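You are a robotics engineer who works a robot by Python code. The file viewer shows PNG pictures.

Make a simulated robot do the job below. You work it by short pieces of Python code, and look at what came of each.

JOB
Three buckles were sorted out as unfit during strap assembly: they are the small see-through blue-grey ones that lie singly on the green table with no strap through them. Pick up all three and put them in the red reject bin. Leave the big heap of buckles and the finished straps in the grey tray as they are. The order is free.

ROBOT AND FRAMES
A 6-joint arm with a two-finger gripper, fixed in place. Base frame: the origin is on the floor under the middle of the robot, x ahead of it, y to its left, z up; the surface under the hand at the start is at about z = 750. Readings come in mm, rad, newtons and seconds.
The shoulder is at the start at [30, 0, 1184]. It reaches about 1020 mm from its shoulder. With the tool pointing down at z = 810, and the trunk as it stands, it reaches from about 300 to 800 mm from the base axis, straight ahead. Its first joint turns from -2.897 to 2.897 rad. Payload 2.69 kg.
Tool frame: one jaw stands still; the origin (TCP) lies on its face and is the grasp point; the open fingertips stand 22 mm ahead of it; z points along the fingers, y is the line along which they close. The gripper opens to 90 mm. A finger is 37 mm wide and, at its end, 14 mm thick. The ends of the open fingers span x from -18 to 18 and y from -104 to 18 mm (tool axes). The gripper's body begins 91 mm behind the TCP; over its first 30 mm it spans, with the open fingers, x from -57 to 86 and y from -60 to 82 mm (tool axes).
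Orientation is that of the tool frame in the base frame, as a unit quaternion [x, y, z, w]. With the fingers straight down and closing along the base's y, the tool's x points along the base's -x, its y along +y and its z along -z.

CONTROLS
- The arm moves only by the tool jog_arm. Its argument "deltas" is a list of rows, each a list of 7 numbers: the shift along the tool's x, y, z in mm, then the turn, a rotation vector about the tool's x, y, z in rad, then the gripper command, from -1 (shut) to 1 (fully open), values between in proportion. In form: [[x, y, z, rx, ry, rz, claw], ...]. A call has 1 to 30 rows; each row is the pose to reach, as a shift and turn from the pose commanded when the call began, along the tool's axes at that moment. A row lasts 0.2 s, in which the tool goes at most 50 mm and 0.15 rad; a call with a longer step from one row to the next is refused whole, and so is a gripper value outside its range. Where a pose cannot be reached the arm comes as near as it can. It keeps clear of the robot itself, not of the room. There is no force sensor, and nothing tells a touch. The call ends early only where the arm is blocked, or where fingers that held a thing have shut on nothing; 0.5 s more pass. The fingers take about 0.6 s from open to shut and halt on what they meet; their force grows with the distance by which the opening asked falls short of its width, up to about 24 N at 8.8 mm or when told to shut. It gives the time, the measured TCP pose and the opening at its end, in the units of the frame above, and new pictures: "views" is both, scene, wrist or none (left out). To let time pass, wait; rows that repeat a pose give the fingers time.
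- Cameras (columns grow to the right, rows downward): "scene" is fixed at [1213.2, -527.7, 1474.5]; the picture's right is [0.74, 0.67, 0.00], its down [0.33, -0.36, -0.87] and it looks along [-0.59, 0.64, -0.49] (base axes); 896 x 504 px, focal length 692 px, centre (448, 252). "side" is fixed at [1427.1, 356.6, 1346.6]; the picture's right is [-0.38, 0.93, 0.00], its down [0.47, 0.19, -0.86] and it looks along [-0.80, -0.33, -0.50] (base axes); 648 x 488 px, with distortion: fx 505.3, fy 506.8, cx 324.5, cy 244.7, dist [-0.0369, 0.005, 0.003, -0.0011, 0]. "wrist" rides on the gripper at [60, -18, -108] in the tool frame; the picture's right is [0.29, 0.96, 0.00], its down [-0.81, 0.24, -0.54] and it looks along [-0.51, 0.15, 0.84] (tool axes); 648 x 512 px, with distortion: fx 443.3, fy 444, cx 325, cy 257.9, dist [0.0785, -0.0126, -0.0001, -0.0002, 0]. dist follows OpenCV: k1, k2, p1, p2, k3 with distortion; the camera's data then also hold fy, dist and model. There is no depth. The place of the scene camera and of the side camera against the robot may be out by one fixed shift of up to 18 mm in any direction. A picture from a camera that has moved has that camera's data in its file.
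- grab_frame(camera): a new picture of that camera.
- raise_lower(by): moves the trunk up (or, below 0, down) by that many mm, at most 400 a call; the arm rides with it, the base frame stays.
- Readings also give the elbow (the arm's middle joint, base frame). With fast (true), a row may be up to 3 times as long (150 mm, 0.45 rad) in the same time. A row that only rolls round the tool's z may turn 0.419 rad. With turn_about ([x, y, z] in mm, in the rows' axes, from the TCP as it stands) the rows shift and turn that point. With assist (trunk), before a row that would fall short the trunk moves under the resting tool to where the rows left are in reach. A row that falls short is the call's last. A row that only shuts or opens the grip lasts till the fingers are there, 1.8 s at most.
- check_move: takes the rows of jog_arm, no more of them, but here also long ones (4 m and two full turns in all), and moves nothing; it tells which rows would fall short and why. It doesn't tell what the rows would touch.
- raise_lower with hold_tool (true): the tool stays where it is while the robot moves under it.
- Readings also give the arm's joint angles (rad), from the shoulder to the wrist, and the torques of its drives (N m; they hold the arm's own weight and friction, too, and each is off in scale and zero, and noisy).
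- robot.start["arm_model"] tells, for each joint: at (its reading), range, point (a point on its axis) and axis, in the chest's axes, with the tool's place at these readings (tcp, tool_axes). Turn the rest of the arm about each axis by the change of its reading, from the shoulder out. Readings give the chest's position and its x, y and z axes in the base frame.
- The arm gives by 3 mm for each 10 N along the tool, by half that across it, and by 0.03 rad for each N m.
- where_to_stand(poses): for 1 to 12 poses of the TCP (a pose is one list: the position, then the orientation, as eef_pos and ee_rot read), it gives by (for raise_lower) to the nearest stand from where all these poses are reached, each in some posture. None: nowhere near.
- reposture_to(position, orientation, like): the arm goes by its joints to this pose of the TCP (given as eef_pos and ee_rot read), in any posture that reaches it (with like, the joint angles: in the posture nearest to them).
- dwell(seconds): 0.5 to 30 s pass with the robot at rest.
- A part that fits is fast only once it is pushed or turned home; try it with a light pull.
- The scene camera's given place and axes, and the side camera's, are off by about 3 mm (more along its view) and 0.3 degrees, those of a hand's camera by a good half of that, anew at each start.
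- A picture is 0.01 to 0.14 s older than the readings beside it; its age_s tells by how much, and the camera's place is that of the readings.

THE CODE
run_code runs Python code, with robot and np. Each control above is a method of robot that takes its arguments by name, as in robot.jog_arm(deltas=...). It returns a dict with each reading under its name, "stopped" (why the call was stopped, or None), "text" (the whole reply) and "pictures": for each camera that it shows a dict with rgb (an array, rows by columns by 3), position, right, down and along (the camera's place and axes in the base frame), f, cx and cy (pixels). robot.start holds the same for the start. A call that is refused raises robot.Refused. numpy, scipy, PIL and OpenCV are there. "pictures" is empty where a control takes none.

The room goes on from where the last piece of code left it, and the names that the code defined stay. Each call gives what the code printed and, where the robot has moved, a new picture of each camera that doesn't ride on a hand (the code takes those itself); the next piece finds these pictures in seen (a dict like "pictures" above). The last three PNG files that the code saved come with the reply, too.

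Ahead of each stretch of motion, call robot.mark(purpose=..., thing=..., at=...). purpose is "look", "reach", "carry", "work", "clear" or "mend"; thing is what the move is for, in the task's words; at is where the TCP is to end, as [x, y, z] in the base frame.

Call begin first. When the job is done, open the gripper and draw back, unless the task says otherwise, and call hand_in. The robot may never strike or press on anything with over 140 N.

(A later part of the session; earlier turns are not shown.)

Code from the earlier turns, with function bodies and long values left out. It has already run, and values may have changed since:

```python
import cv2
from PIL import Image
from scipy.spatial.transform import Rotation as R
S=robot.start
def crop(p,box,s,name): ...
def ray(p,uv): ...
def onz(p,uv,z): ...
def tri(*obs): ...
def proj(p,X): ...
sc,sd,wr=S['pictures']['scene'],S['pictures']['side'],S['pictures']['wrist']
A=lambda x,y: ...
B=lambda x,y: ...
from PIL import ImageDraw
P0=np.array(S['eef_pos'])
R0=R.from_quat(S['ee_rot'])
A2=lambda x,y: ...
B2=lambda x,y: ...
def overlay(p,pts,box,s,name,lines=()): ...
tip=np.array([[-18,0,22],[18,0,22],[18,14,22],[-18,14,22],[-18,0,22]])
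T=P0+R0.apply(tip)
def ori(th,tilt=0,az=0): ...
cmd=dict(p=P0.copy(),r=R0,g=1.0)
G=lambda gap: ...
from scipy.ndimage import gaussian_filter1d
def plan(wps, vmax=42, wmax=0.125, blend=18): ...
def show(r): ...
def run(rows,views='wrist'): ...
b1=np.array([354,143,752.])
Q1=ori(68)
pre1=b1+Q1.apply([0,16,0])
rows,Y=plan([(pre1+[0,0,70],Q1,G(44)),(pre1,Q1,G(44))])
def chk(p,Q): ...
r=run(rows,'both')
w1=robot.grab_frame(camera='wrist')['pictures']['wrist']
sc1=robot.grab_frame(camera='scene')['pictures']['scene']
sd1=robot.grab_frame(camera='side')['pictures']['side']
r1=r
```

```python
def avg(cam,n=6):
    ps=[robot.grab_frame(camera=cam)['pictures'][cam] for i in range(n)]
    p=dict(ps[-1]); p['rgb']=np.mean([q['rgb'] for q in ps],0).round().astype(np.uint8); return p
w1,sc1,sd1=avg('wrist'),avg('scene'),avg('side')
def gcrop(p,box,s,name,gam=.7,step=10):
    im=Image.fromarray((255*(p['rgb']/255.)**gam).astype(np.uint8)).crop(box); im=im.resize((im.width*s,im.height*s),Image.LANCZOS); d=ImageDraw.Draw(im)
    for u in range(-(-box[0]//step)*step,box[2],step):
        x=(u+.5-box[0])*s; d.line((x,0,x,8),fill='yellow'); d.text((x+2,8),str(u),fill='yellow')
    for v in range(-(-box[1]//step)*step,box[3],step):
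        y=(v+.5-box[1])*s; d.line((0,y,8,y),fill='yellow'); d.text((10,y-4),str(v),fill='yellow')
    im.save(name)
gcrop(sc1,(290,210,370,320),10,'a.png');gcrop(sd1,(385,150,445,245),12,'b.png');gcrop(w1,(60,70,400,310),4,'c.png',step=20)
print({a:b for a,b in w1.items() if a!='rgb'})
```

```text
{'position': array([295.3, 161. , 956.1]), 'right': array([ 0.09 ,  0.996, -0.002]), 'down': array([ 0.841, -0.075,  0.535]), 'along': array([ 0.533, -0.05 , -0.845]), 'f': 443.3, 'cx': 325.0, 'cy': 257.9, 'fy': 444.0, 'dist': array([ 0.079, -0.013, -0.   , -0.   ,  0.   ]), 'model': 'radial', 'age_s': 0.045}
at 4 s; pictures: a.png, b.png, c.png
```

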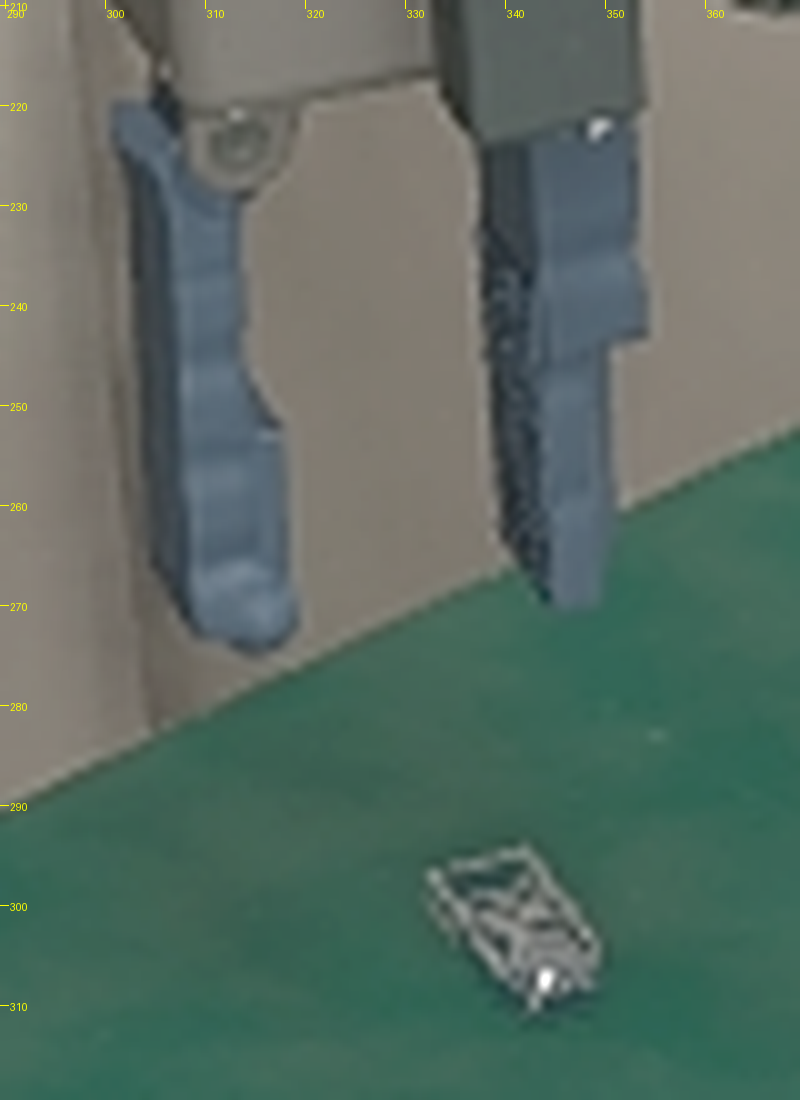

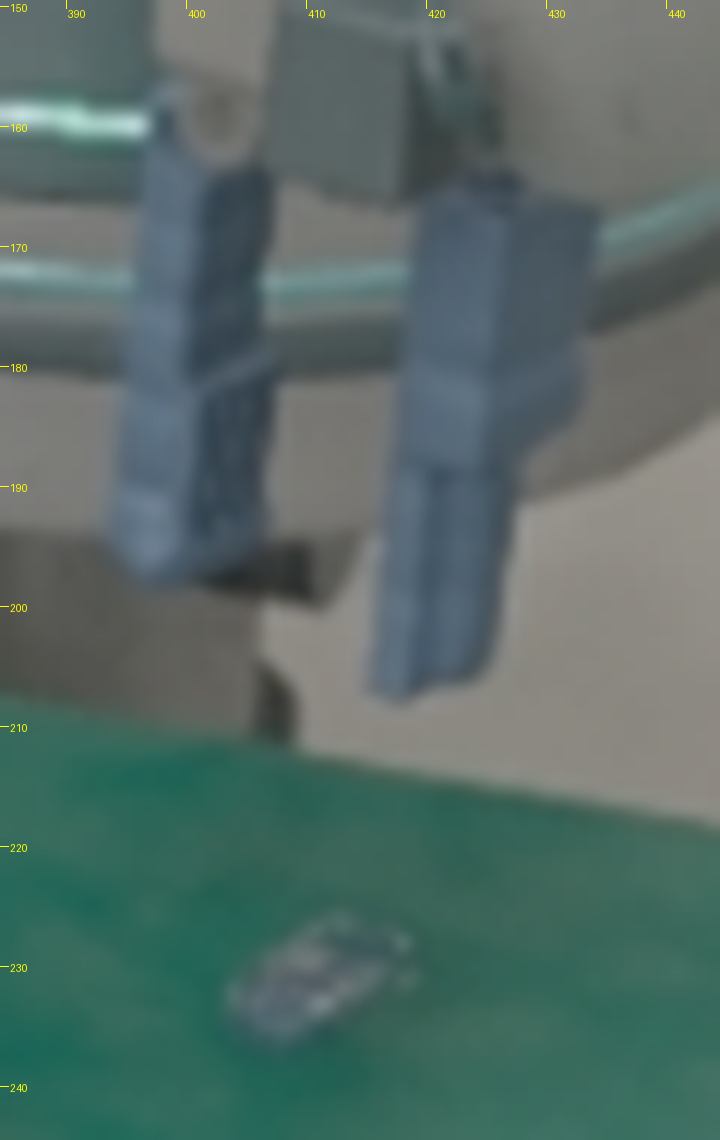

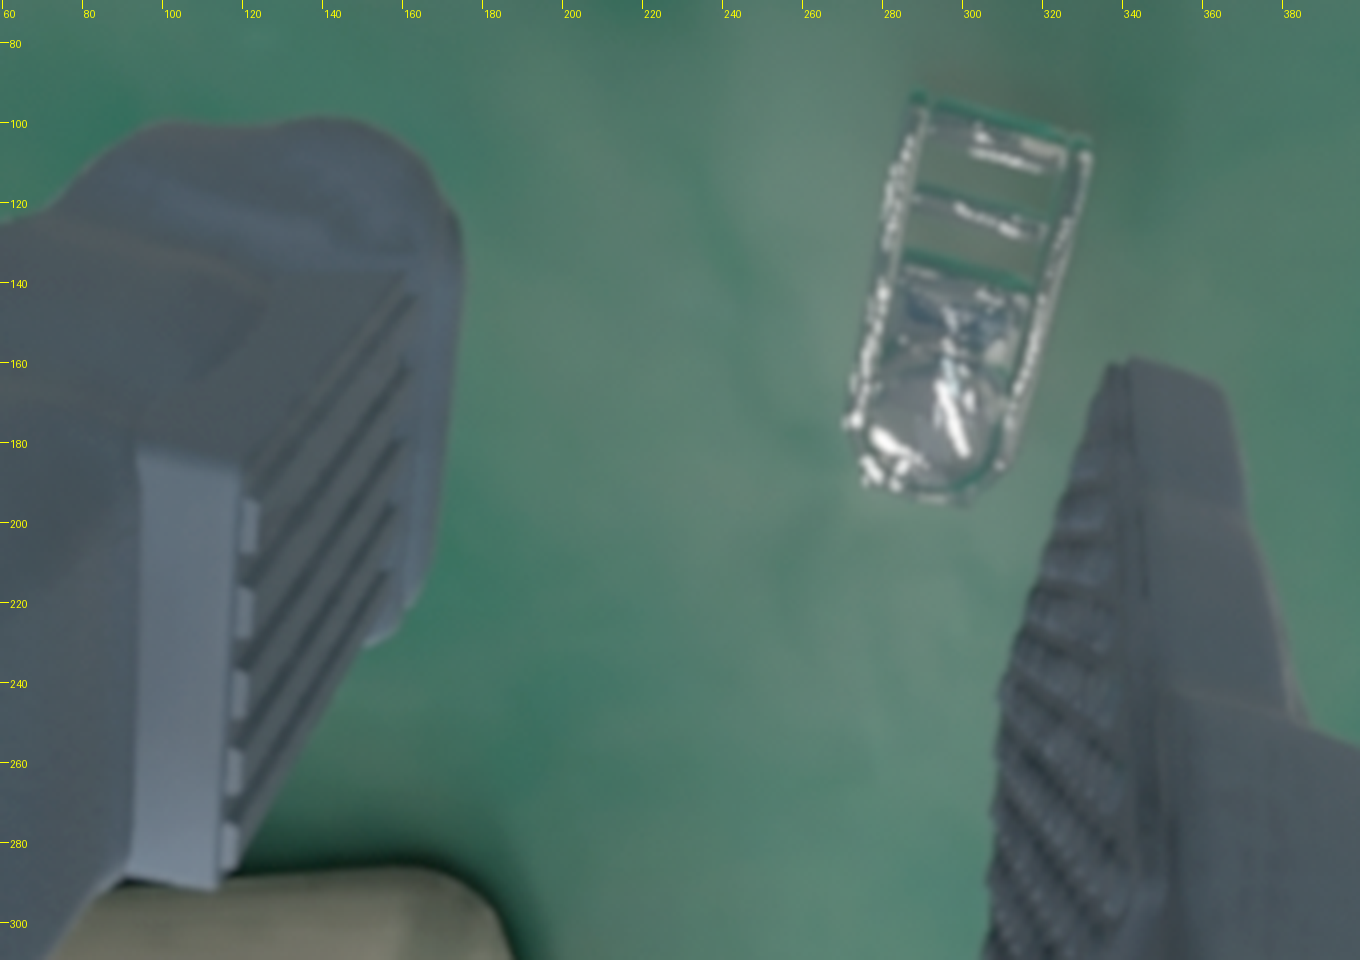

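```python
gcrop(sc1,(220,310,420,460),6,'a.png',1);gcrop(sd1,(255,205,400,285),9,'b.png',1);gcrop(wr,(380,10,648,220),5,'c.png',1,step=20)
```

```text
at 4 s; pictures: a.png, b.png, c.png
```

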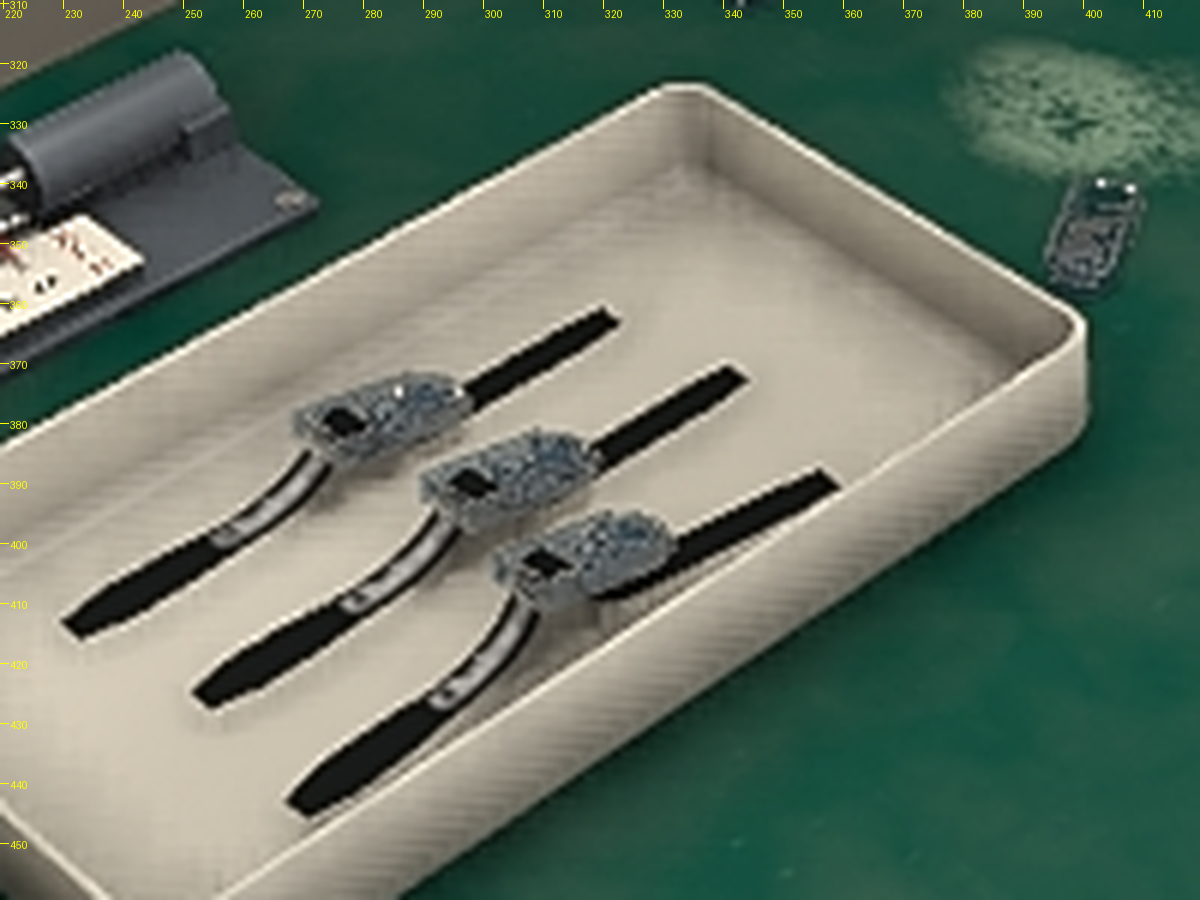

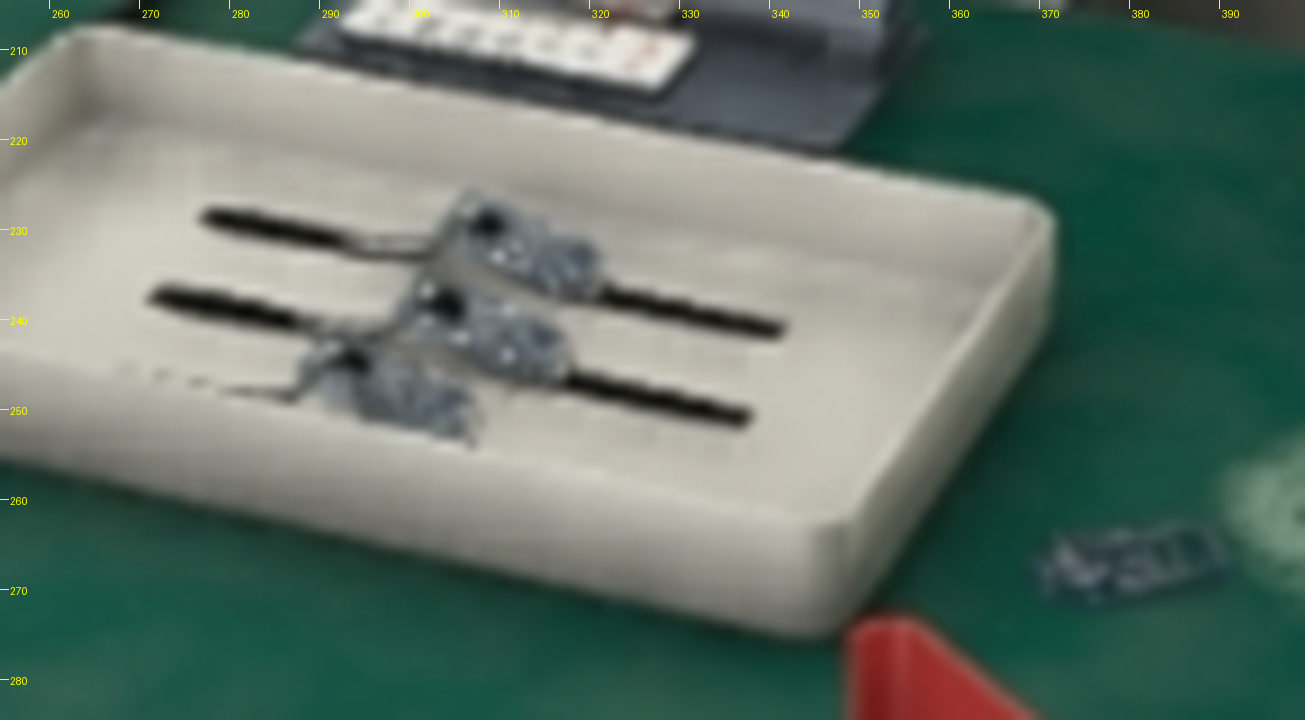

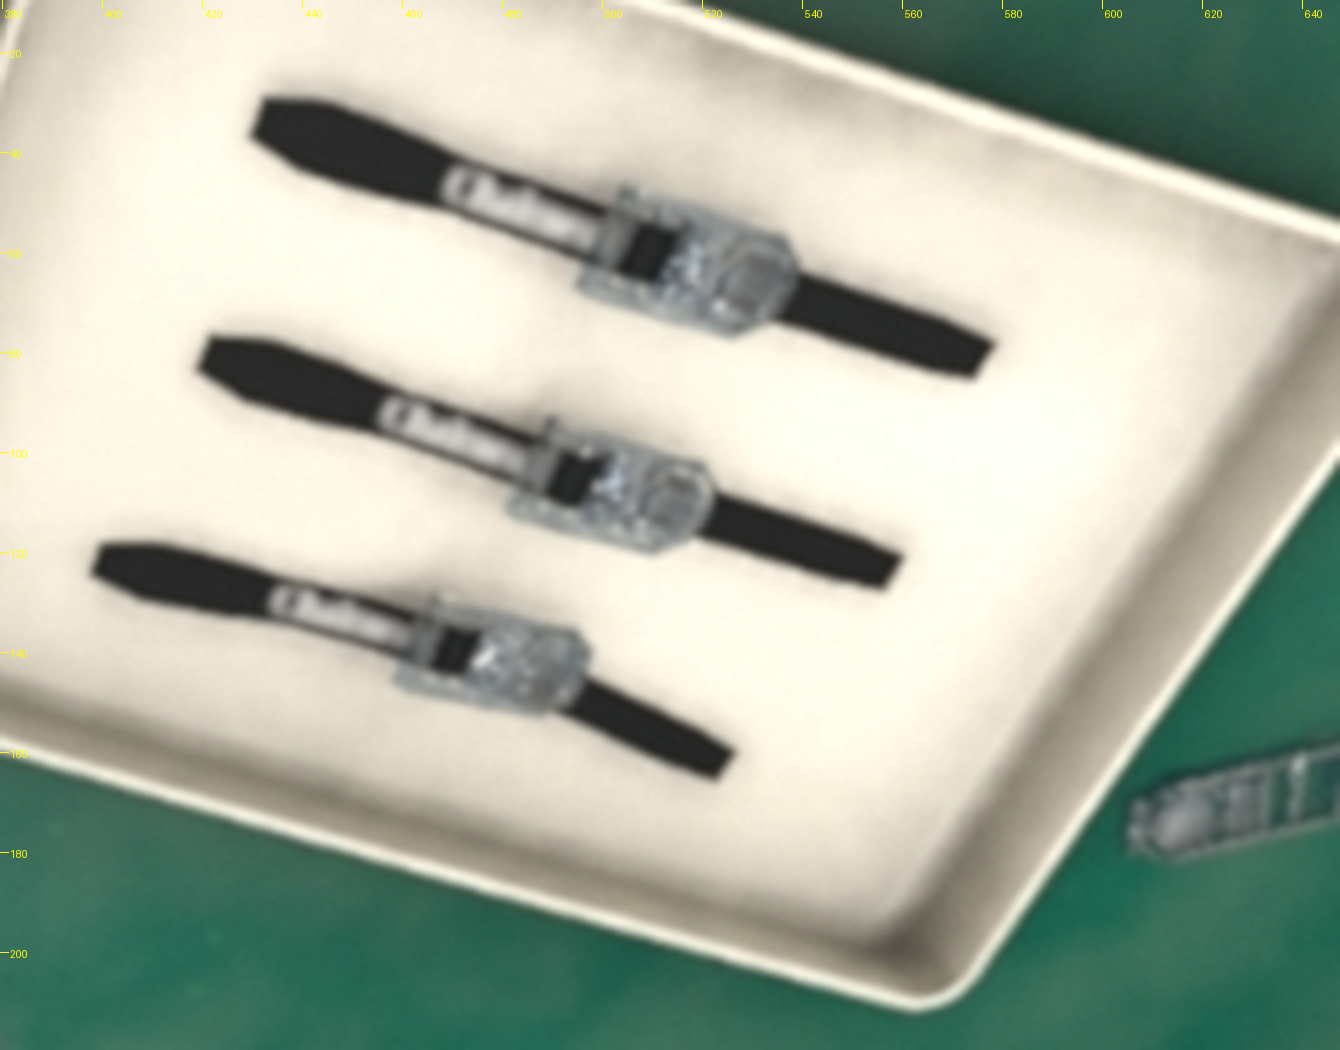

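```python
from scipy.optimize import least_squares
C=lambda x0,y0,s:(lambda x,y:(x0+x/s-.5,y0+y/s-.5))
a=C(220,310,6);b=C(255,205,9);c=C(380,10,5);d=C(0,0,2)
a3=C(290,210,10);b3_=C(385,150,12);d3=C(60,70,4)
a4=C(500,305,5);b4=C(260,260,5);c4=C(450,300,5)
P1=np.array(r1['eef_pos']);R1=R.from_quat(r1['ee_rot'])
cams=dict(sc=sc,sd=sd,w0=wr,w1=w1)
pts={
's1':dict(sc=a(613,315),sd=b(785,331),w0=c(985,360),w1=d(190,697)),
's2':dict(sc=a(739,372),sd=b(751,418),w0=c(894,572),w1=d(262,792)),
's3':dict(sc=a(831,478),w0=c(727,766),w1=d(273,891)),
't1':dict(sc=a(70,631),sd=b(201,216),w0=c(257,118)),
't2':dict(sc=a(200,701),sd=b(150,295),w0=c(204,353)),
't3':dict(sc=a(296,809),w0=c(96,559)),
'speck':dict(sc=a3(657,736),w1=d(906,73)) if False else dict(sc=A(527,358),sd=B(505,410)),
'b1c1':dict(sc=a3(430,873),sd=b3_(340,920),w1=d3(920,110)),
'b1c2':dict(sc=a3(526,850),sd=b3_(404,941),w1=d3(1088,153)),
'binFN':dict(sc=a4(98,172),sd=b4(474,71),w0=c4(645,399)),
'binBN':dict(sc=a4(838,88),sd=b4(968,482),w0=c4(960,851)),
'binBF':dict(sc=a4(1098,409),sd=b4(525,714),w0=c4(460,1002)),
'binFF':dict(sc=a4(266,525),sd=b4(83,215)),
'binBFlow':dict(sc=a4(992,738),sd=b4(515,1022)),
}
# points fixed in the tool frame
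tp={'hinge':[('sc',0,A2(190,541)),('sd',0,B2(306,103)),('sc',1,a3(238,148)),('sd',1,b3_(218,118))],
    'ftip':[('sc',0,(0+632/5-.5,100+581/5-.5)),('sd',0,B2(520,542)),('sc',1,a3(575,609)),('sd',1,b3_(390,698))],
    'pin':[('sc',0,A2(647,53)),('sc',1,C(260,130,5)(629,153)),('sd',1,C(360,120,7)(714,98))]}
poses=[(P0,R0),(P1,R1)]
def adj(p,e,shift=np.zeros(3)):
    M=np.stack([p['right'],p['down'],p['along']],1); M2=M@R.from_rotvec(e[3:]).as_matrix()
    q=dict(p); q['position']=p['position']+M@e[:3]+shift; q['right'],q['down'],q['along']=M2.T; return q
def fixcam(k,p,x):
    return adj(p,x[3:9],x[:3]) if k=='sc' else adj(p,x[9:15],x[:3]) if k=='sd' else adj(p,x[15:21])
def BA():
    names=list(pts); tn=list(tp)
    x0=np.concatenate([np.zeros(21)]+[tri(*[(cams[k],u) for k,u in pts[n].items()])[0] for n in names]+[[0,0,0.]]*len(tn))
    def res(x):
        cc={k:fixcam(k,p,x) for k,p in cams.items()}
        o=[x[:3]/12,x[3:6]/[2,2,4],x[6:9]/.004,x[9:12]/[2,2,4],x[12:15]/.004,x[15:18]/[1.2,1.2,2],x[18:21]/.0025]
        for i,n in enumerate(names):
            for k,u in pts[n].items(): o.append((proj(cc[k],x[21+3*i:24+3*i])[0]-u)/(1.0 if n.startswith('b') else .5)/(1.6 if k[0]=='w' else 1))
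        j=21+3*len(names)
        for i,n in enumerate(tn):
            X=x[j+3*i:j+3*i+3]
            for k,pi,u in tp[n]: o.append((proj(cc[k],poses[pi][0]+poses[pi][1].apply(X))[0]-u)/.6)
            if n=='ftip': o.append((X-[-14,3.5,22])/[3,2,.7])
        return np.concatenate(o)
    s=least_squares(res,x0,x_scale='jac'); x=s.x; sg=np.sqrt(np.diag(np.linalg.inv(s.jac.T@s.jac)))
    print('cost',2*s.cost,len(s.fun)-len(x),x[:21])
    out={n:x[21+3*i:24+3*i] for i,n in enumerate(names+tn)}
    for i,n in enumerate(names+tn): print(n,out[n],sg[21+3*i:24+3*i])
    return x,out
xe,W=BA()
SC,SD,W1=fixcam('sc',sc1,xe),fixcam('sd',sd1,xe),fixcam('w',w1,xe)
X,e=tri((SC,a3(257,654)),(SD,b3_(158,588)));print('moving tip',R1.inv().apply(X-P1),e)
X,e=tri((SC,A2(68,932)),(SD,B2(190,440)));print('moving tip open',R0.inv().apply(X-P0),e)
for z in (750,754,758):
    print(z,[onz(W1,d3(*u),z)[:2] for u in [(920,110),(1088,153),(848,420),(1003,462),(920,500)]])
```

```text
cost 12.6770009253745 54 [14.211 -0.34  -5.235  0.802 -0.048 -0.859  0.     0.007 -0.003 -0.28
  0.027  2.137  0.003  0.002  0.    -0.141  0.402 -0.174 -0.001  0.001
  0.001]
s1 [474.038   5.075 755.319] [1.316 1.32  1.082]
s2 [517.82   12.579 754.784] [1.322 1.304 1.099]
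s3 [568.149   0.779 754.711] [1.353 1.338 1.153]
t1 [ 473.176 -163.983  755.045] [1.51  1.341 1.337]
t2 [ 517.237 -156.312  754.82 ] [1.488 1.342 1.329]
t3 [ 564.19  -161.851  755.013] [1.505 1.407 1.591]
speck [495.081 157.564 750.345] [1.96  1.583 1.651]
b1c1 [338.762 141.409 757.347] [1.375 1.232 1.878]
b1c2 [344.82  158.814 757.402] [1.38  1.211 1.878]
binFN [770.282 136.536 878.382] [1.687 1.793 1.759]
binBN [904.998 322.824 875.494] [1.682 1.927 1.936]
binBF [1022.279  237.502  872.284] [1.629 1.955 2.   ]
binFF [887.552  50.264 875.294] [1.927 1.934 2.058]
binBFlow [1016.147  238.034  749.667] [1.775 2.066 2.595]
hinge [-10.431 -49.603 -82.032] [2.002 1.34  1.085]
ftip [-13.014   2.797  22.075] [1.704 1.245 0.666]
pin [  -6.622   88.281 -174.941] [2.127 1.489 1.174]
moving tip [ -9.864 -55.371  18.373] [np.float64(0.1), np.float64(0.1)]
moving tip open [  -9.535 -100.332    3.008] [np.float64(0.8), np.float64(0.8)]
750 [array([340.416, 140.676]), array([346.638, 158.909]), array([375.51 , 126.944]), array([382.653, 145.302]), array([386.816, 134.31 ])]
754 [array([339.547, 141.066]), array([345.648, 158.946]), array([373.961, 127.601]), array([380.965, 145.603]), array([385.048, 134.823])]
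758 [array([338.677, 141.457]), array([344.658, 158.983]), array([372.411, 128.258]), array([379.277, 145.904]), array([383.279, 135.337])]
at 4 s; pictures: none, as the robot has not moved
```

```python
def totool(p,P,Rr):
    q=dict(p); q['position']=Rr.inv().apply(p['position']-P)
    for k in ('right','down','along'): q[k]=Rr.inv().apply(p[k])
    return q
WT=totool(W1,P1,R1); print(WT['position'])
def sym(u1,u2):
    s=least_squares(lambda x:np.r_[proj(WT,[x[0],x[1],x[2]])[0]-u1,proj(WT,[-x[0],x[1],x[2]])[0]-u2],[12,-40,0]); return s.x,s.fun
print(sym(d3(243,466),d3(218,890)));print(sym(d3(138,450),d3(130,875)))
print(sym(d3(440,235),d3(395,630)))
def rect(p,x,name=None,s=8,yr=(-115,35),zr=(-100,35)):
    ys=np.arange(yr[0],yr[1],1/s);zs=np.arange(zr[0],zr[1],1/s);YY,ZZ=np.meshgrid(ys,zs)
    X=np.stack([np.full(YY.size,x),YY.ravel(),ZZ.ravel()],1)-p['position']
    cx,cy,cz=X@p['right'],X@p['down'],X@p['along'];u=cx/cz;v=cy/cz;k=p.get('dist',np.zeros(5));r2=u*u+v*v;f=1+k[0]*r2+k[1]*r2*r2
    mu=(u*f*p['f']+p['cx']).reshape(YY.shape).astype('f4');mv=(v*f*p.get('fy',p['f'])+p['cy']).reshape(YY.shape).astype('f4')
    im=Image.fromarray((255*(cv2.remap(p['rgb'],mu,mv,cv2.INTER_CUBIC)/255.)**.7).astype('u1'));dr=ImageDraw.Draw(im)
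    for y in range(-110,yr[1],10):
        for z in range(-90,zr[1],10):
            x_,y_=(y-yr[0])*s,(z-zr[0])*s; dr.ellipse((x_-1,y_-1,x_+1,y_+1),fill='yellow')
        dr.text(((y-yr[0])*s,2),str(y),fill='yellow')
    for z in range(-90,zr[1],10): dr.text((2,(z-zr[0])*s),str(z),fill='yellow')
    im.save(name)
w_=sym(d3(243,466),d3(218,890))[0][0]
rect(WT,w_,'a.png',s=12,yr=(-80,25),zr=(-40,35));rect(totool(SC,P1,R1),-w_,'b.png');rect(totool(fixcam('sc',sc,xe),P0,R0),-w_,'c.png')
```

```text
[  60.352  -19.067 -110.648]
(array([ 13.775, -47.825, -26.613]), array([ 0.059,  0.003, -0.068, -0.005]))
(array([ 13.508, -52.393, -27.24 ]), array([ 0.375,  0.007, -0.434, -0.015]))
(array([ 15.34 , -48.194,   7.475]), array([-0.318, -0.032,  0.362,  0.041]))
at 4 s; pictures: a.png, b.png, c.png
```

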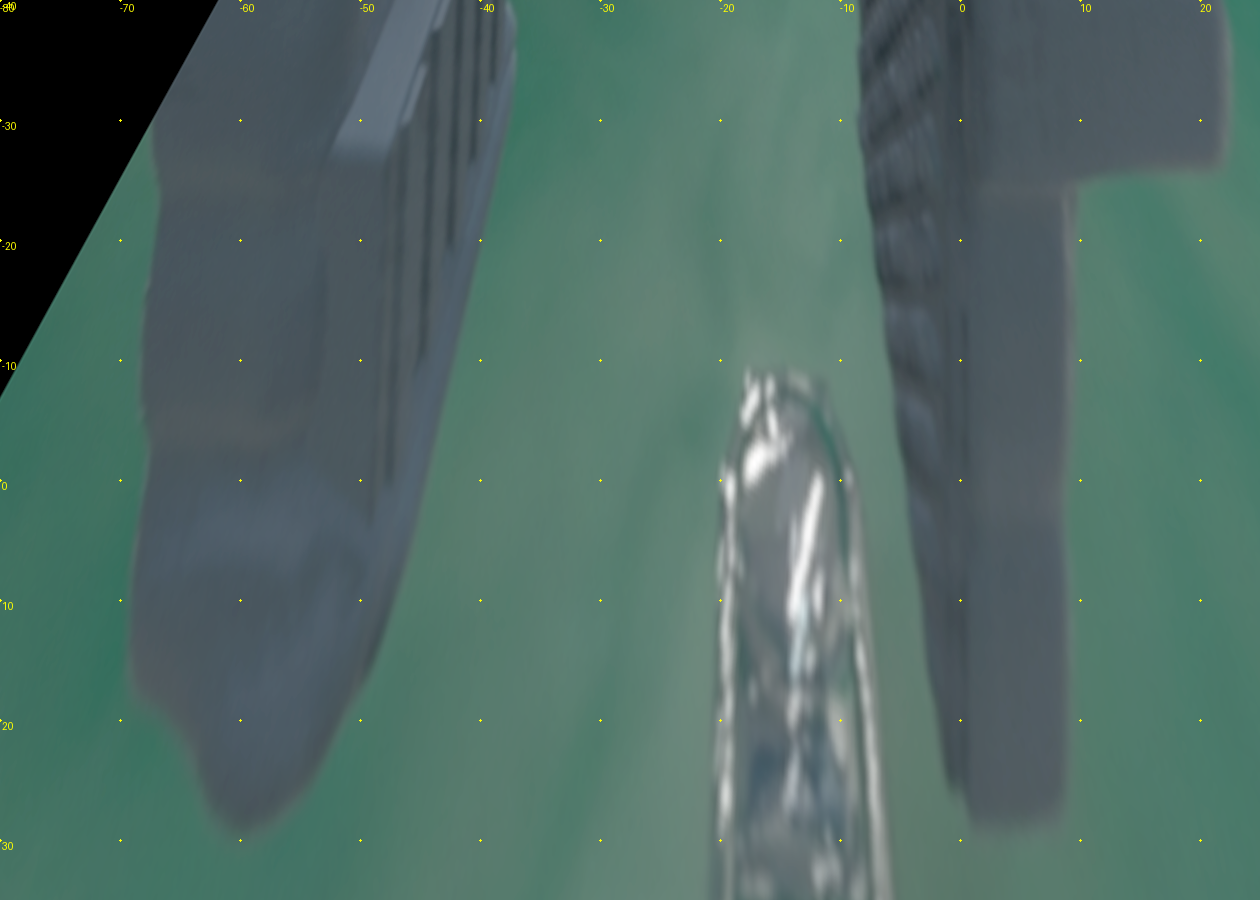

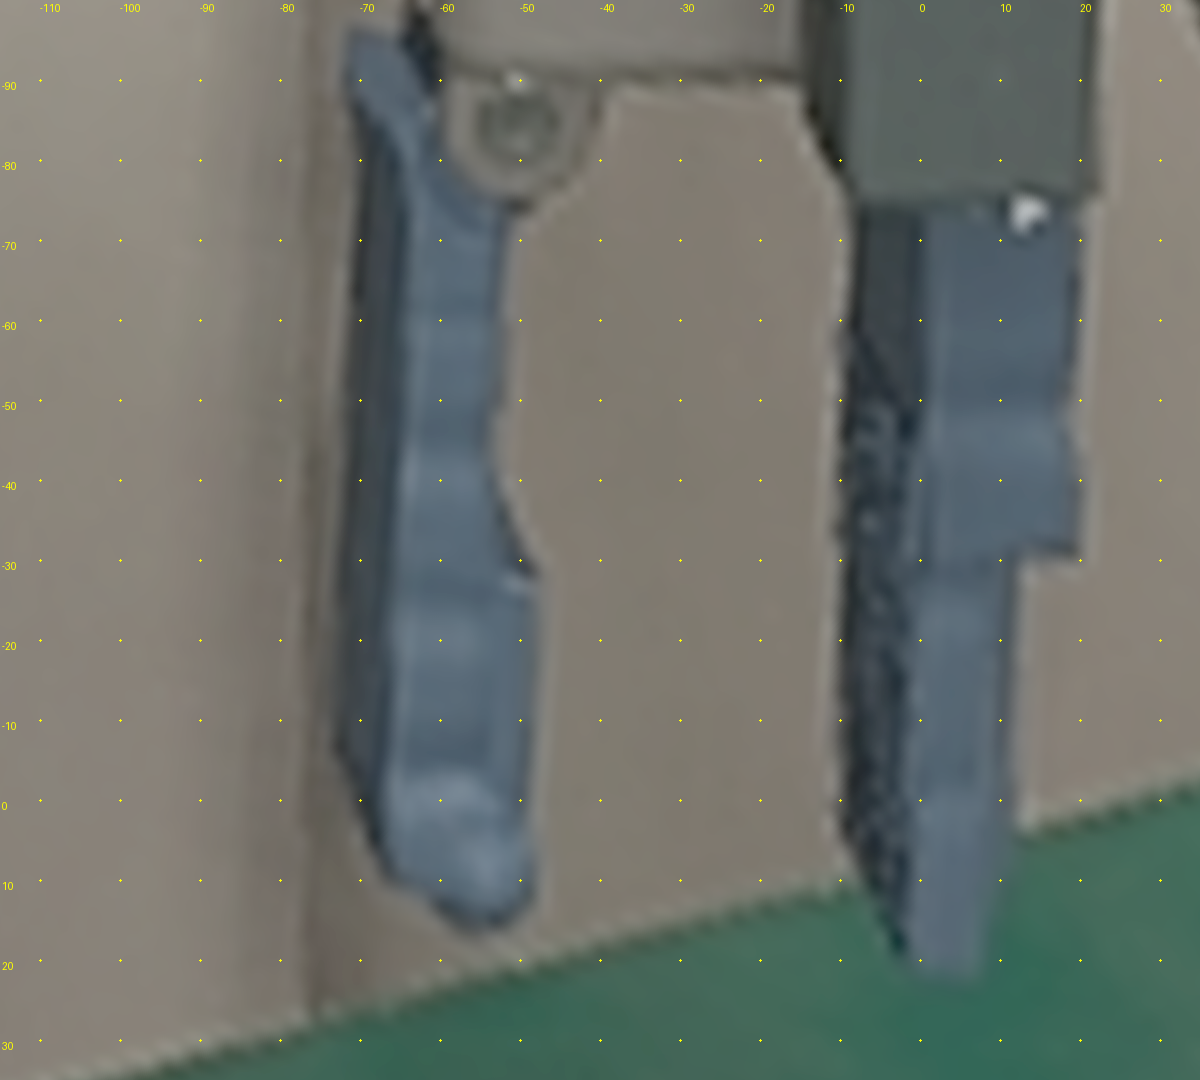

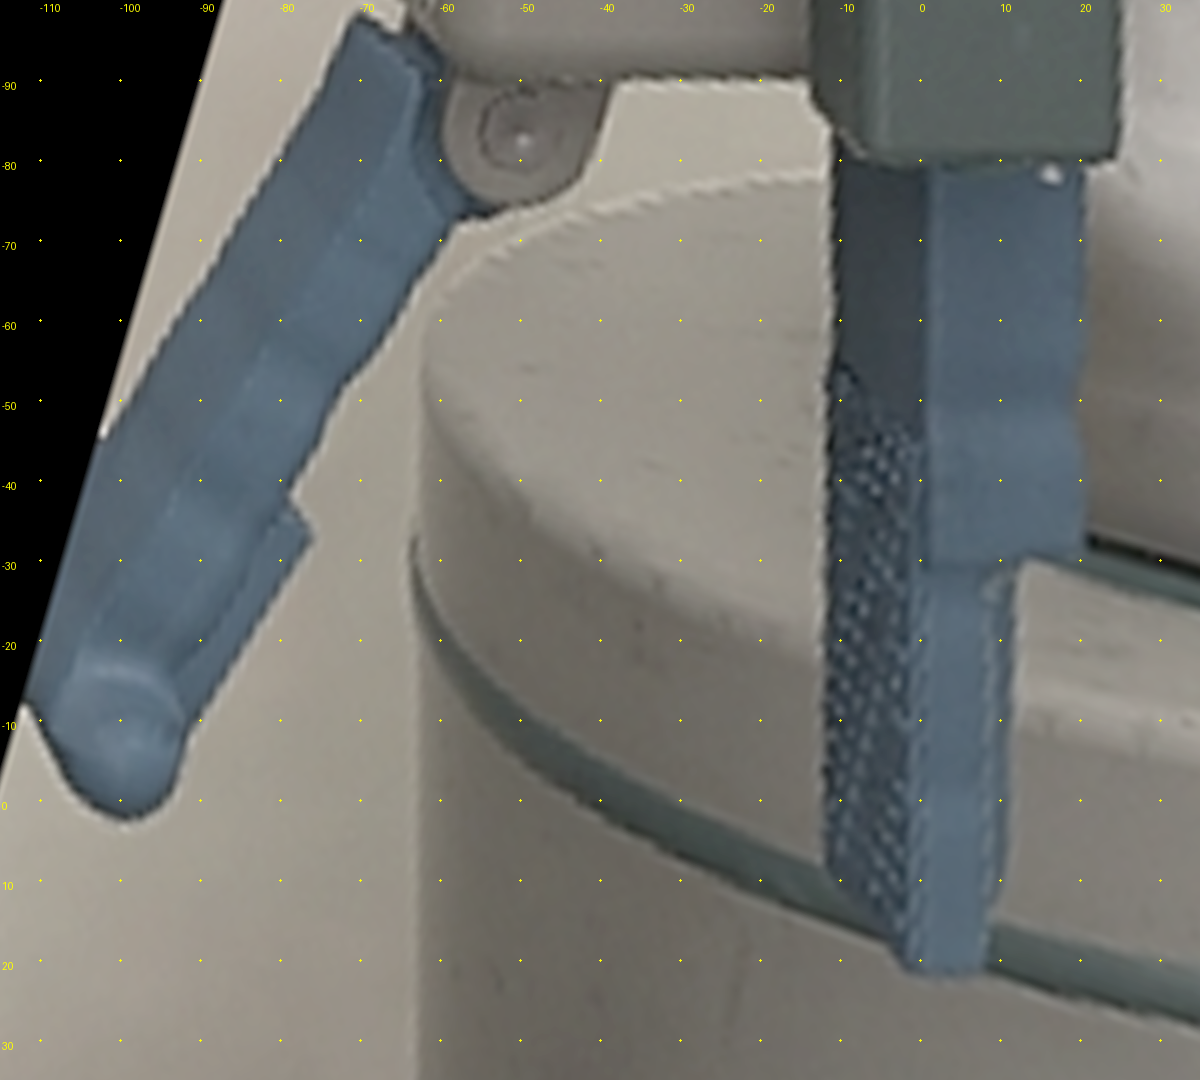

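```python
gcrop(w1,(255,80,345,205),9,'a.png',.9);gcrop(w1,(0,380,320,490),4,'b.png',.9,20);gcrop(avg('scene',10),(468,343,514,372),24,'c.png',.7)
```

```text
at 4 s; pictures: a.png, b.png, c.png
```

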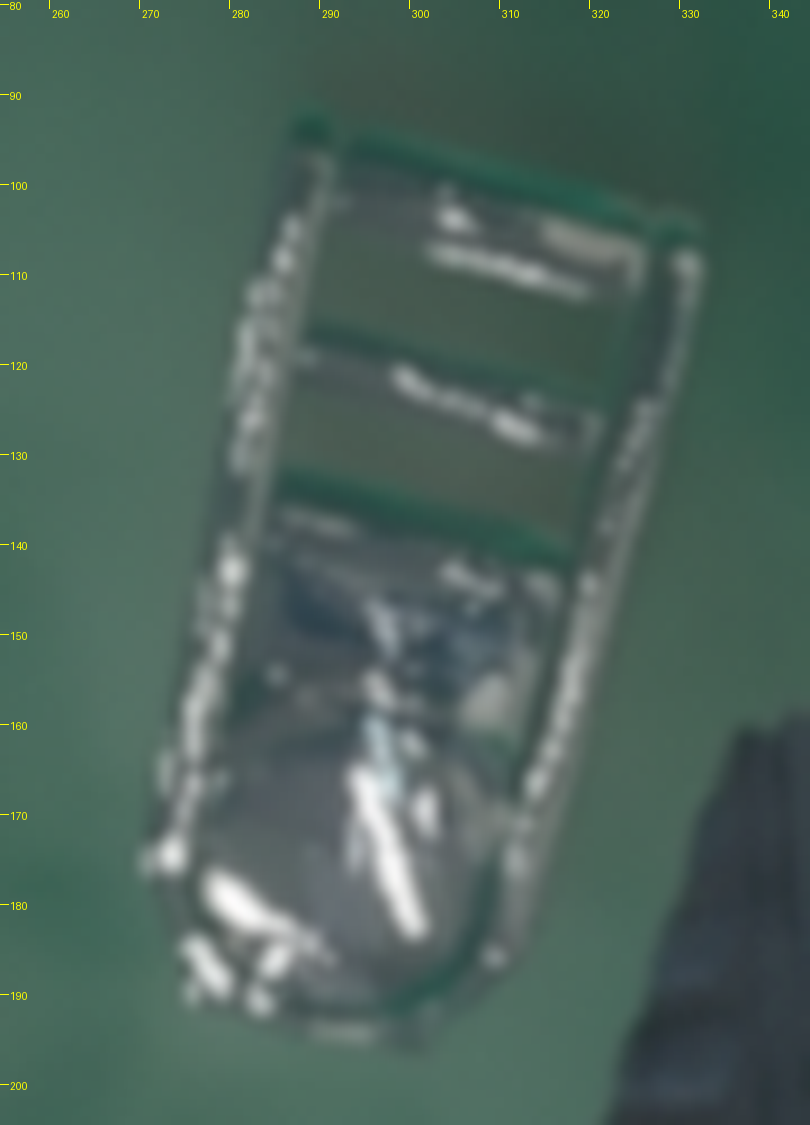

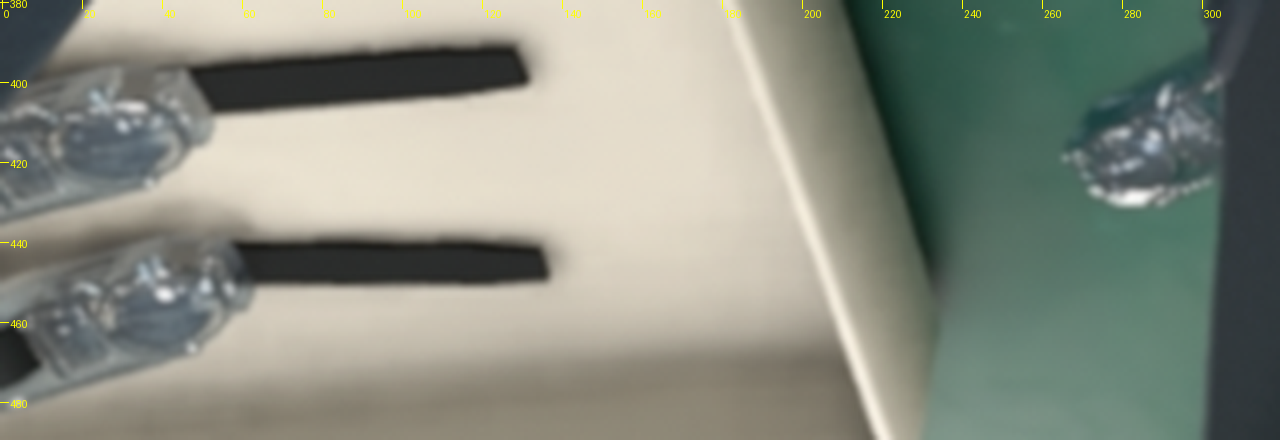

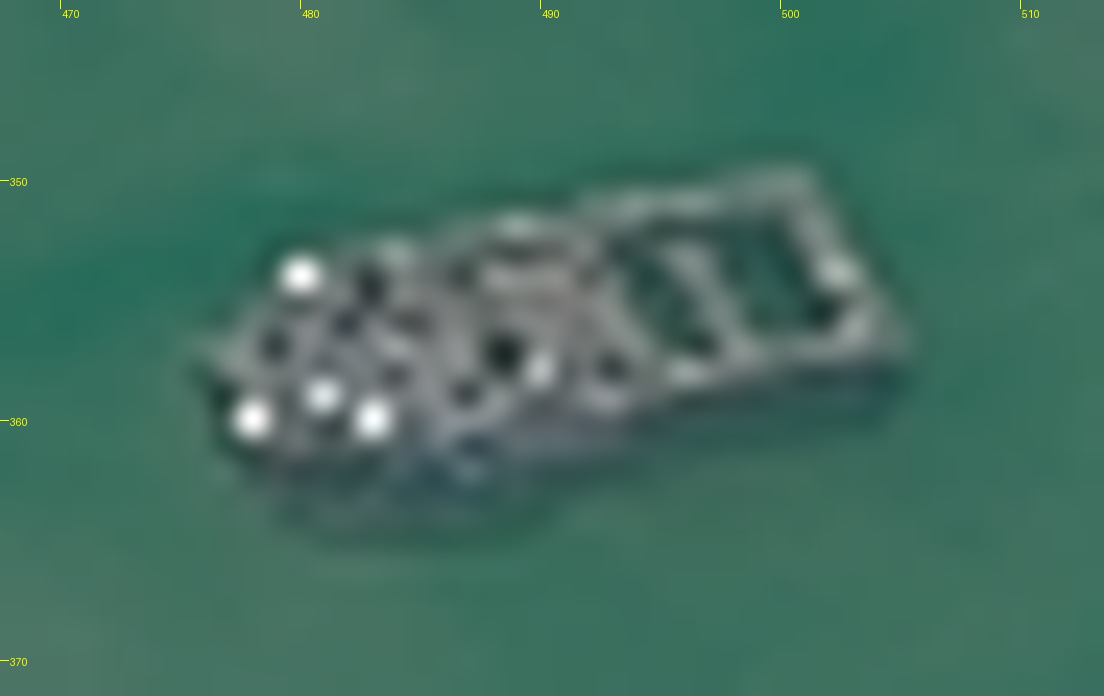

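```python
print(tri((SC,(342.9,309.8)),(W1,(276,190))),tri((SC,(348.3,307.8)),(W1,(301,195.5))))
print(tri((SC,(349,303.8)),(W1,(310,184))))
for z in (751,755,758):
    e=[onz(W1,u,z) for u in [(288,93),(331,104),(289,98),(331.5,109),(276,190),(301,195.5)]]
    print(z,[x[:2] for x in e])
l=[onz(W1,u,757.5) for u in [(288,102),(274,174),(331,109),(311,176)]]
for d_ in (l[1]-l[0],l[3]-l[2]): print(np.degrees(np.arctan2(d_[1],d_[0])))
```

```text
(array([381.957, 128.7  , 754.469]), [np.float64(0.1), np.float64(0.1)]) (array([385.203, 139.956, 755.027]), [np.float64(0.7), np.float64(0.7)])
(array([379.   , 146.026, 757.774]), [np.float64(0.2), np.float64(0.2)])
751 [array([338.491, 140.345]), array([344.77 , 158.827]), array([340.595, 140.495]), array([346.928, 158.874]), array([383.375, 128.058]), array([387.425, 140.126])]
755 [array([337.655, 140.744]), array([343.811, 158.867]), array([339.718, 140.891]), array([345.927, 158.912]), array([381.665, 128.696]), array([385.636, 140.529])]
758 [array([337.028, 141.043]), array([343.092, 158.896]), array([339.06 , 141.188]), array([345.177, 158.941]), array([380.382, 129.175]), array([384.294, 140.832])]
-19.282191904105332
-21.99715629117471
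at 4 s; pictures: none, as the robot has not moved
```

```python
def grasp_pose(nose,th,al=4.5,clear=3.5,zt=750.7):
    Q=ori(th,al,th); d=np.array([np.cos(np.radians(th)),np.sin(np.radians(th)),0])
    t=np.array([nose[0],nose[1],zt])+clear*d
    return t-Q.apply([0,-1.5,22]),Q
g1,Q1=grasp_pose((383.6,134.4),-20.3); print(g1)
rows,Y=plan([(g1+[0,0,20],Q1,G(55))],wmax=.14)
t=robot.check_move(deltas=rows)['text'];print(len(rows),t)
assert 'every row' in t
robot.mark(purpose='reach',thing='unfit buckle nearest the robot',at=g1.tolist())
r2=run(rows,'none')
w2,sc2,sd2=avg('wrist'),avg('scene'),avg('side')
W2=fixcam('w',w2,xe)
overlay(W2,[W['b1c1'],W['b1c2'],[382,128.7,754.5],[385.2,140,755]],(40,60,440,340),3,'a.png')
gcrop(sc2,(295,240,385,325),10,'b.png');gcrop(sd2,(380,185,445,250),12,'c.png')
```

```text
[386.666 133.266 772.75 ]
14 would fall short: row 7, 8, 9, 10, 11, 12, 13, 14 (row 7: joint 6 at its end (1 is at the shoulder); short by 7.0 mm and 0.14 rad; another posture of the arm reaches the last pose; with assist the robot looks for a place from which the rows are in reach)
Traceback (most recent call last):
  File "code12", line 9, in <module>
    assert 'every row' in t
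           ^^^^^^^^^^^^^^^^
AssertionError
at 4 s; pictures: scene, side
```

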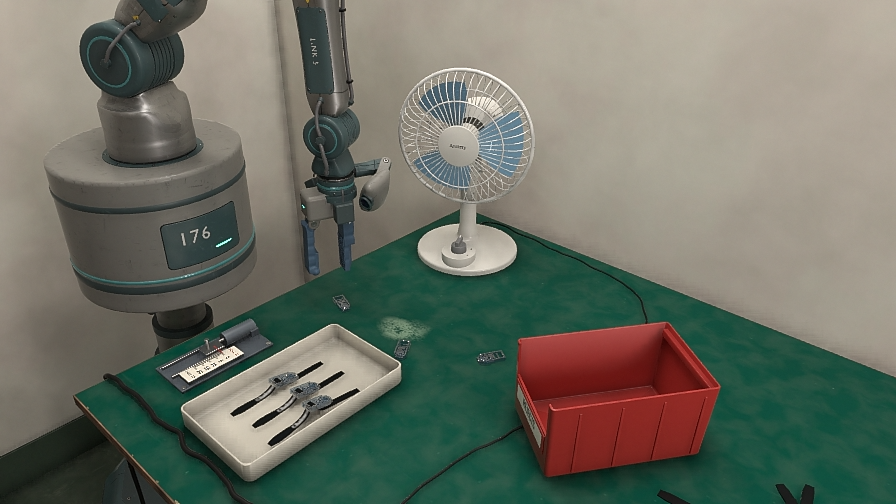

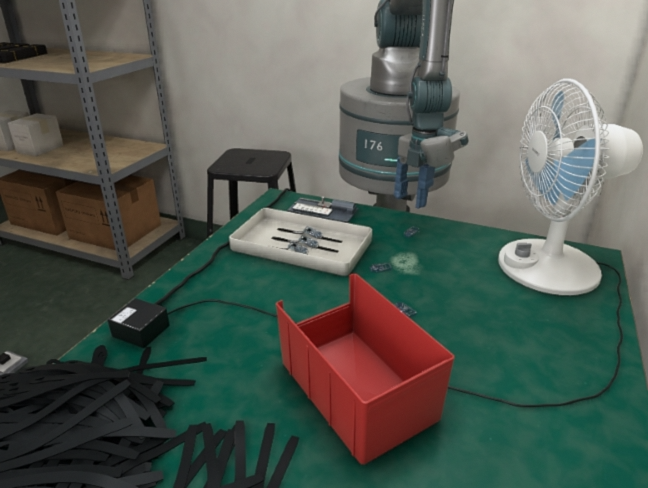

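```python
AM=S['arm_model']
def fk(q,chest):
    Rr=R.identity();t=np.zeros(3)
    for i in range(7):
        ax=np.array(AM['axis'][i]); 
        if not ax.any(): continue
        Ri=R.from_rotvec(ax/np.linalg.norm(ax)*(q[i]-AM['at'][i]));p=np.array(AM['point'][i])
        t=t+Rr.apply(p-Ri.apply(p));Rr=Rr*Ri
    Rc=R.from_matrix(np.array(S['chest axes']).T)
    return np.array(chest)+Rc.apply(Rr.apply(AM['tcp'])+t)+[2.5,-1,-3.5],Rc*Rr*R.from_matrix(np.array(AM['tool_axes']).T)
def ik(p,Q,chest,q0):
    f=lambda x:np.r_[x[:2],0,x[2:]]
    def res(x):
        a,b=fk(f(x),chest);return np.r_[a-p,300*(Q.inv()*b).as_rotvec()]
    s=least_squares(res,np.delete(np.array(q0,float),2));return f(s.x),round(float(np.linalg.norm(s.fun)),1)
print(fk(r1['joint angles'],r1['chest position'])[0],P1)
for dz in (-80,-130,-170):
    ch=np.array(r1['chest position'])+[0,0,dz]
    print(dz,ik(g1,Q1,ch,[-.4,.6,0,2.2,0,.3,2.3]),ik(np.array([865,160,825.]),ori(53,22,15),ch,[-.2,1.3,0,.5,0,1,.8]))
print('table edge',onz(SC,(300,285),750),onz(SC,(110,378),750))
print('trunk display corner',tri((SC,(169,270)),(SD,(356,161))),tri((SC,(238,246)),(SD,(404,167))))
```

```text
[357.675 156.42  843.925] [358.6 155.8 845.8]
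-80 (array([-0.389,  0.716,  0.   ,  2.349, -1.231,  0.056,  3.543]), 0.0) (array([-0.179,  1.312,  0.   ,  0.69 ,  0.045,  0.758,  0.799]), 0.0)
-130 (array([-0.389,  0.573,  0.   ,  2.374, -0.372,  0.146,  2.681]), 0.0) (array([-0.179,  1.236,  0.   ,  0.71 ,  0.042,  0.813,  0.802]), 0.0)
-170 (array([-0.389,  0.461,  0.   ,  2.381, -0.218,  0.248,  2.524]), 0.0) (array([-0.179,  1.187,  0.   ,  0.702,  0.04 ,  0.87 ,  0.805]), 0.0)
table edge [249.111 132.59  750.   ] [ 251.623 -244.374  750.   ]
trunk display corner (array([152.656, -71.908, 832.404]), [np.float64(2.2), np.float64(2.2)]) (array([156.782,  66.375, 832.021]), [np.float64(2.4), np.float64(2.4)])
at 4 s; pictures: none, as the robot has not moved
```

```python
robot.mark(purpose='reach',thing='unfit buckle nearest the robot',at=g1.tolist())
r=robot.raise_lower(by=-180,hold_tool=True); show(r); print(r['text'])
rows,Y=plan([(g1+[0,0,20],Q1,G(55))],wmax=.14)
t=robot.check_move(deltas=rows)['text'];print(len(rows),t)
assert 'every row' in t and np.linalg.norm(np.array(r['eef_pos'])-cmd['p'])<6
r2=run(rows,'none')
w2,sc2,sd2=avg('wrist'),avg('scene'),avg('side')
W2=fixcam('w',w2,xe)
overlay(W2,[W['b1c1'],W['b1c2'],[382,128.7,754.5],[385.2,140,755]],(40,60,440,340),3,'a.png')
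gcrop(sc2,(295,240,385,325),10,'b.png');gcrop(sd2,(380,185,445,250),12,'c.png')
```

```text
{'stopped': None, 'time_s': 7.6, 'eef_pos': [358.3, 155.1, 847.2], 'ee_rot': [0.19, 0.982, -0.001, 0.0], 'finger_gap': 44.1, 'joint angles': [-0.445, 0.244, 0.0, 2.363, -0.003, 0.534, 0.831], 'joint torques': [-0.29, -12.51, -0.11, -7.47, -0.04, -0.01, 0.05], 'chest position': [1.3, 1.1, 1004.7]}
pos err [-1.694 -2.735  2.2  ] rot err [ 0.002 -0.    -0.002]
time_s: 7.6
eef_pos: [358.3, 155.1, 847.2]
ee_rot: [0.19, 0.982, -0.001, 0.0]
finger_gap: 44.1
joint angles: [-0.445, 0.244, 0.0, 2.363, -0.003, 0.534, 0.831]
joint torques: [-0.29, -12.51, -0.11, -7.47, -0.04, -0.01, 0.05]
elbow: [152.0, 58.5, 1389.5]
trunk travel left (down, up): [-73.0, 467.0]
chest position: [1.3, 1.1, 1004.7]
chest axes: [[1.0, 0.0, -0.0019], [0.0, 1.0, -0.0007], [0.0019, 0.0007, 1.0]]
14 every row is in reach
{'stopped': None, 'time_s': 10.7, 'eef_pos': [384.6, 130.1, 794.5], 'ee_rot': [0.82, 0.571, 0.022, 0.03], 'finger_gap': 54.9, 'joint angles': [-0.387, 0.379, 0.0, 2.384, -0.162, 0.321, 2.466], 'joint torques': [-0.85, -14.62, 0.14, -6.2, -0.13, 0.14, 0.09], 'chest position': [1.6, 1.1, 1004.8]}
pos err [-2.066 -3.166  1.75 ] rot err [0.004 0.002 0.   ]
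at 11 s; pictures: scene, side, a.png, b.png, c.png
```

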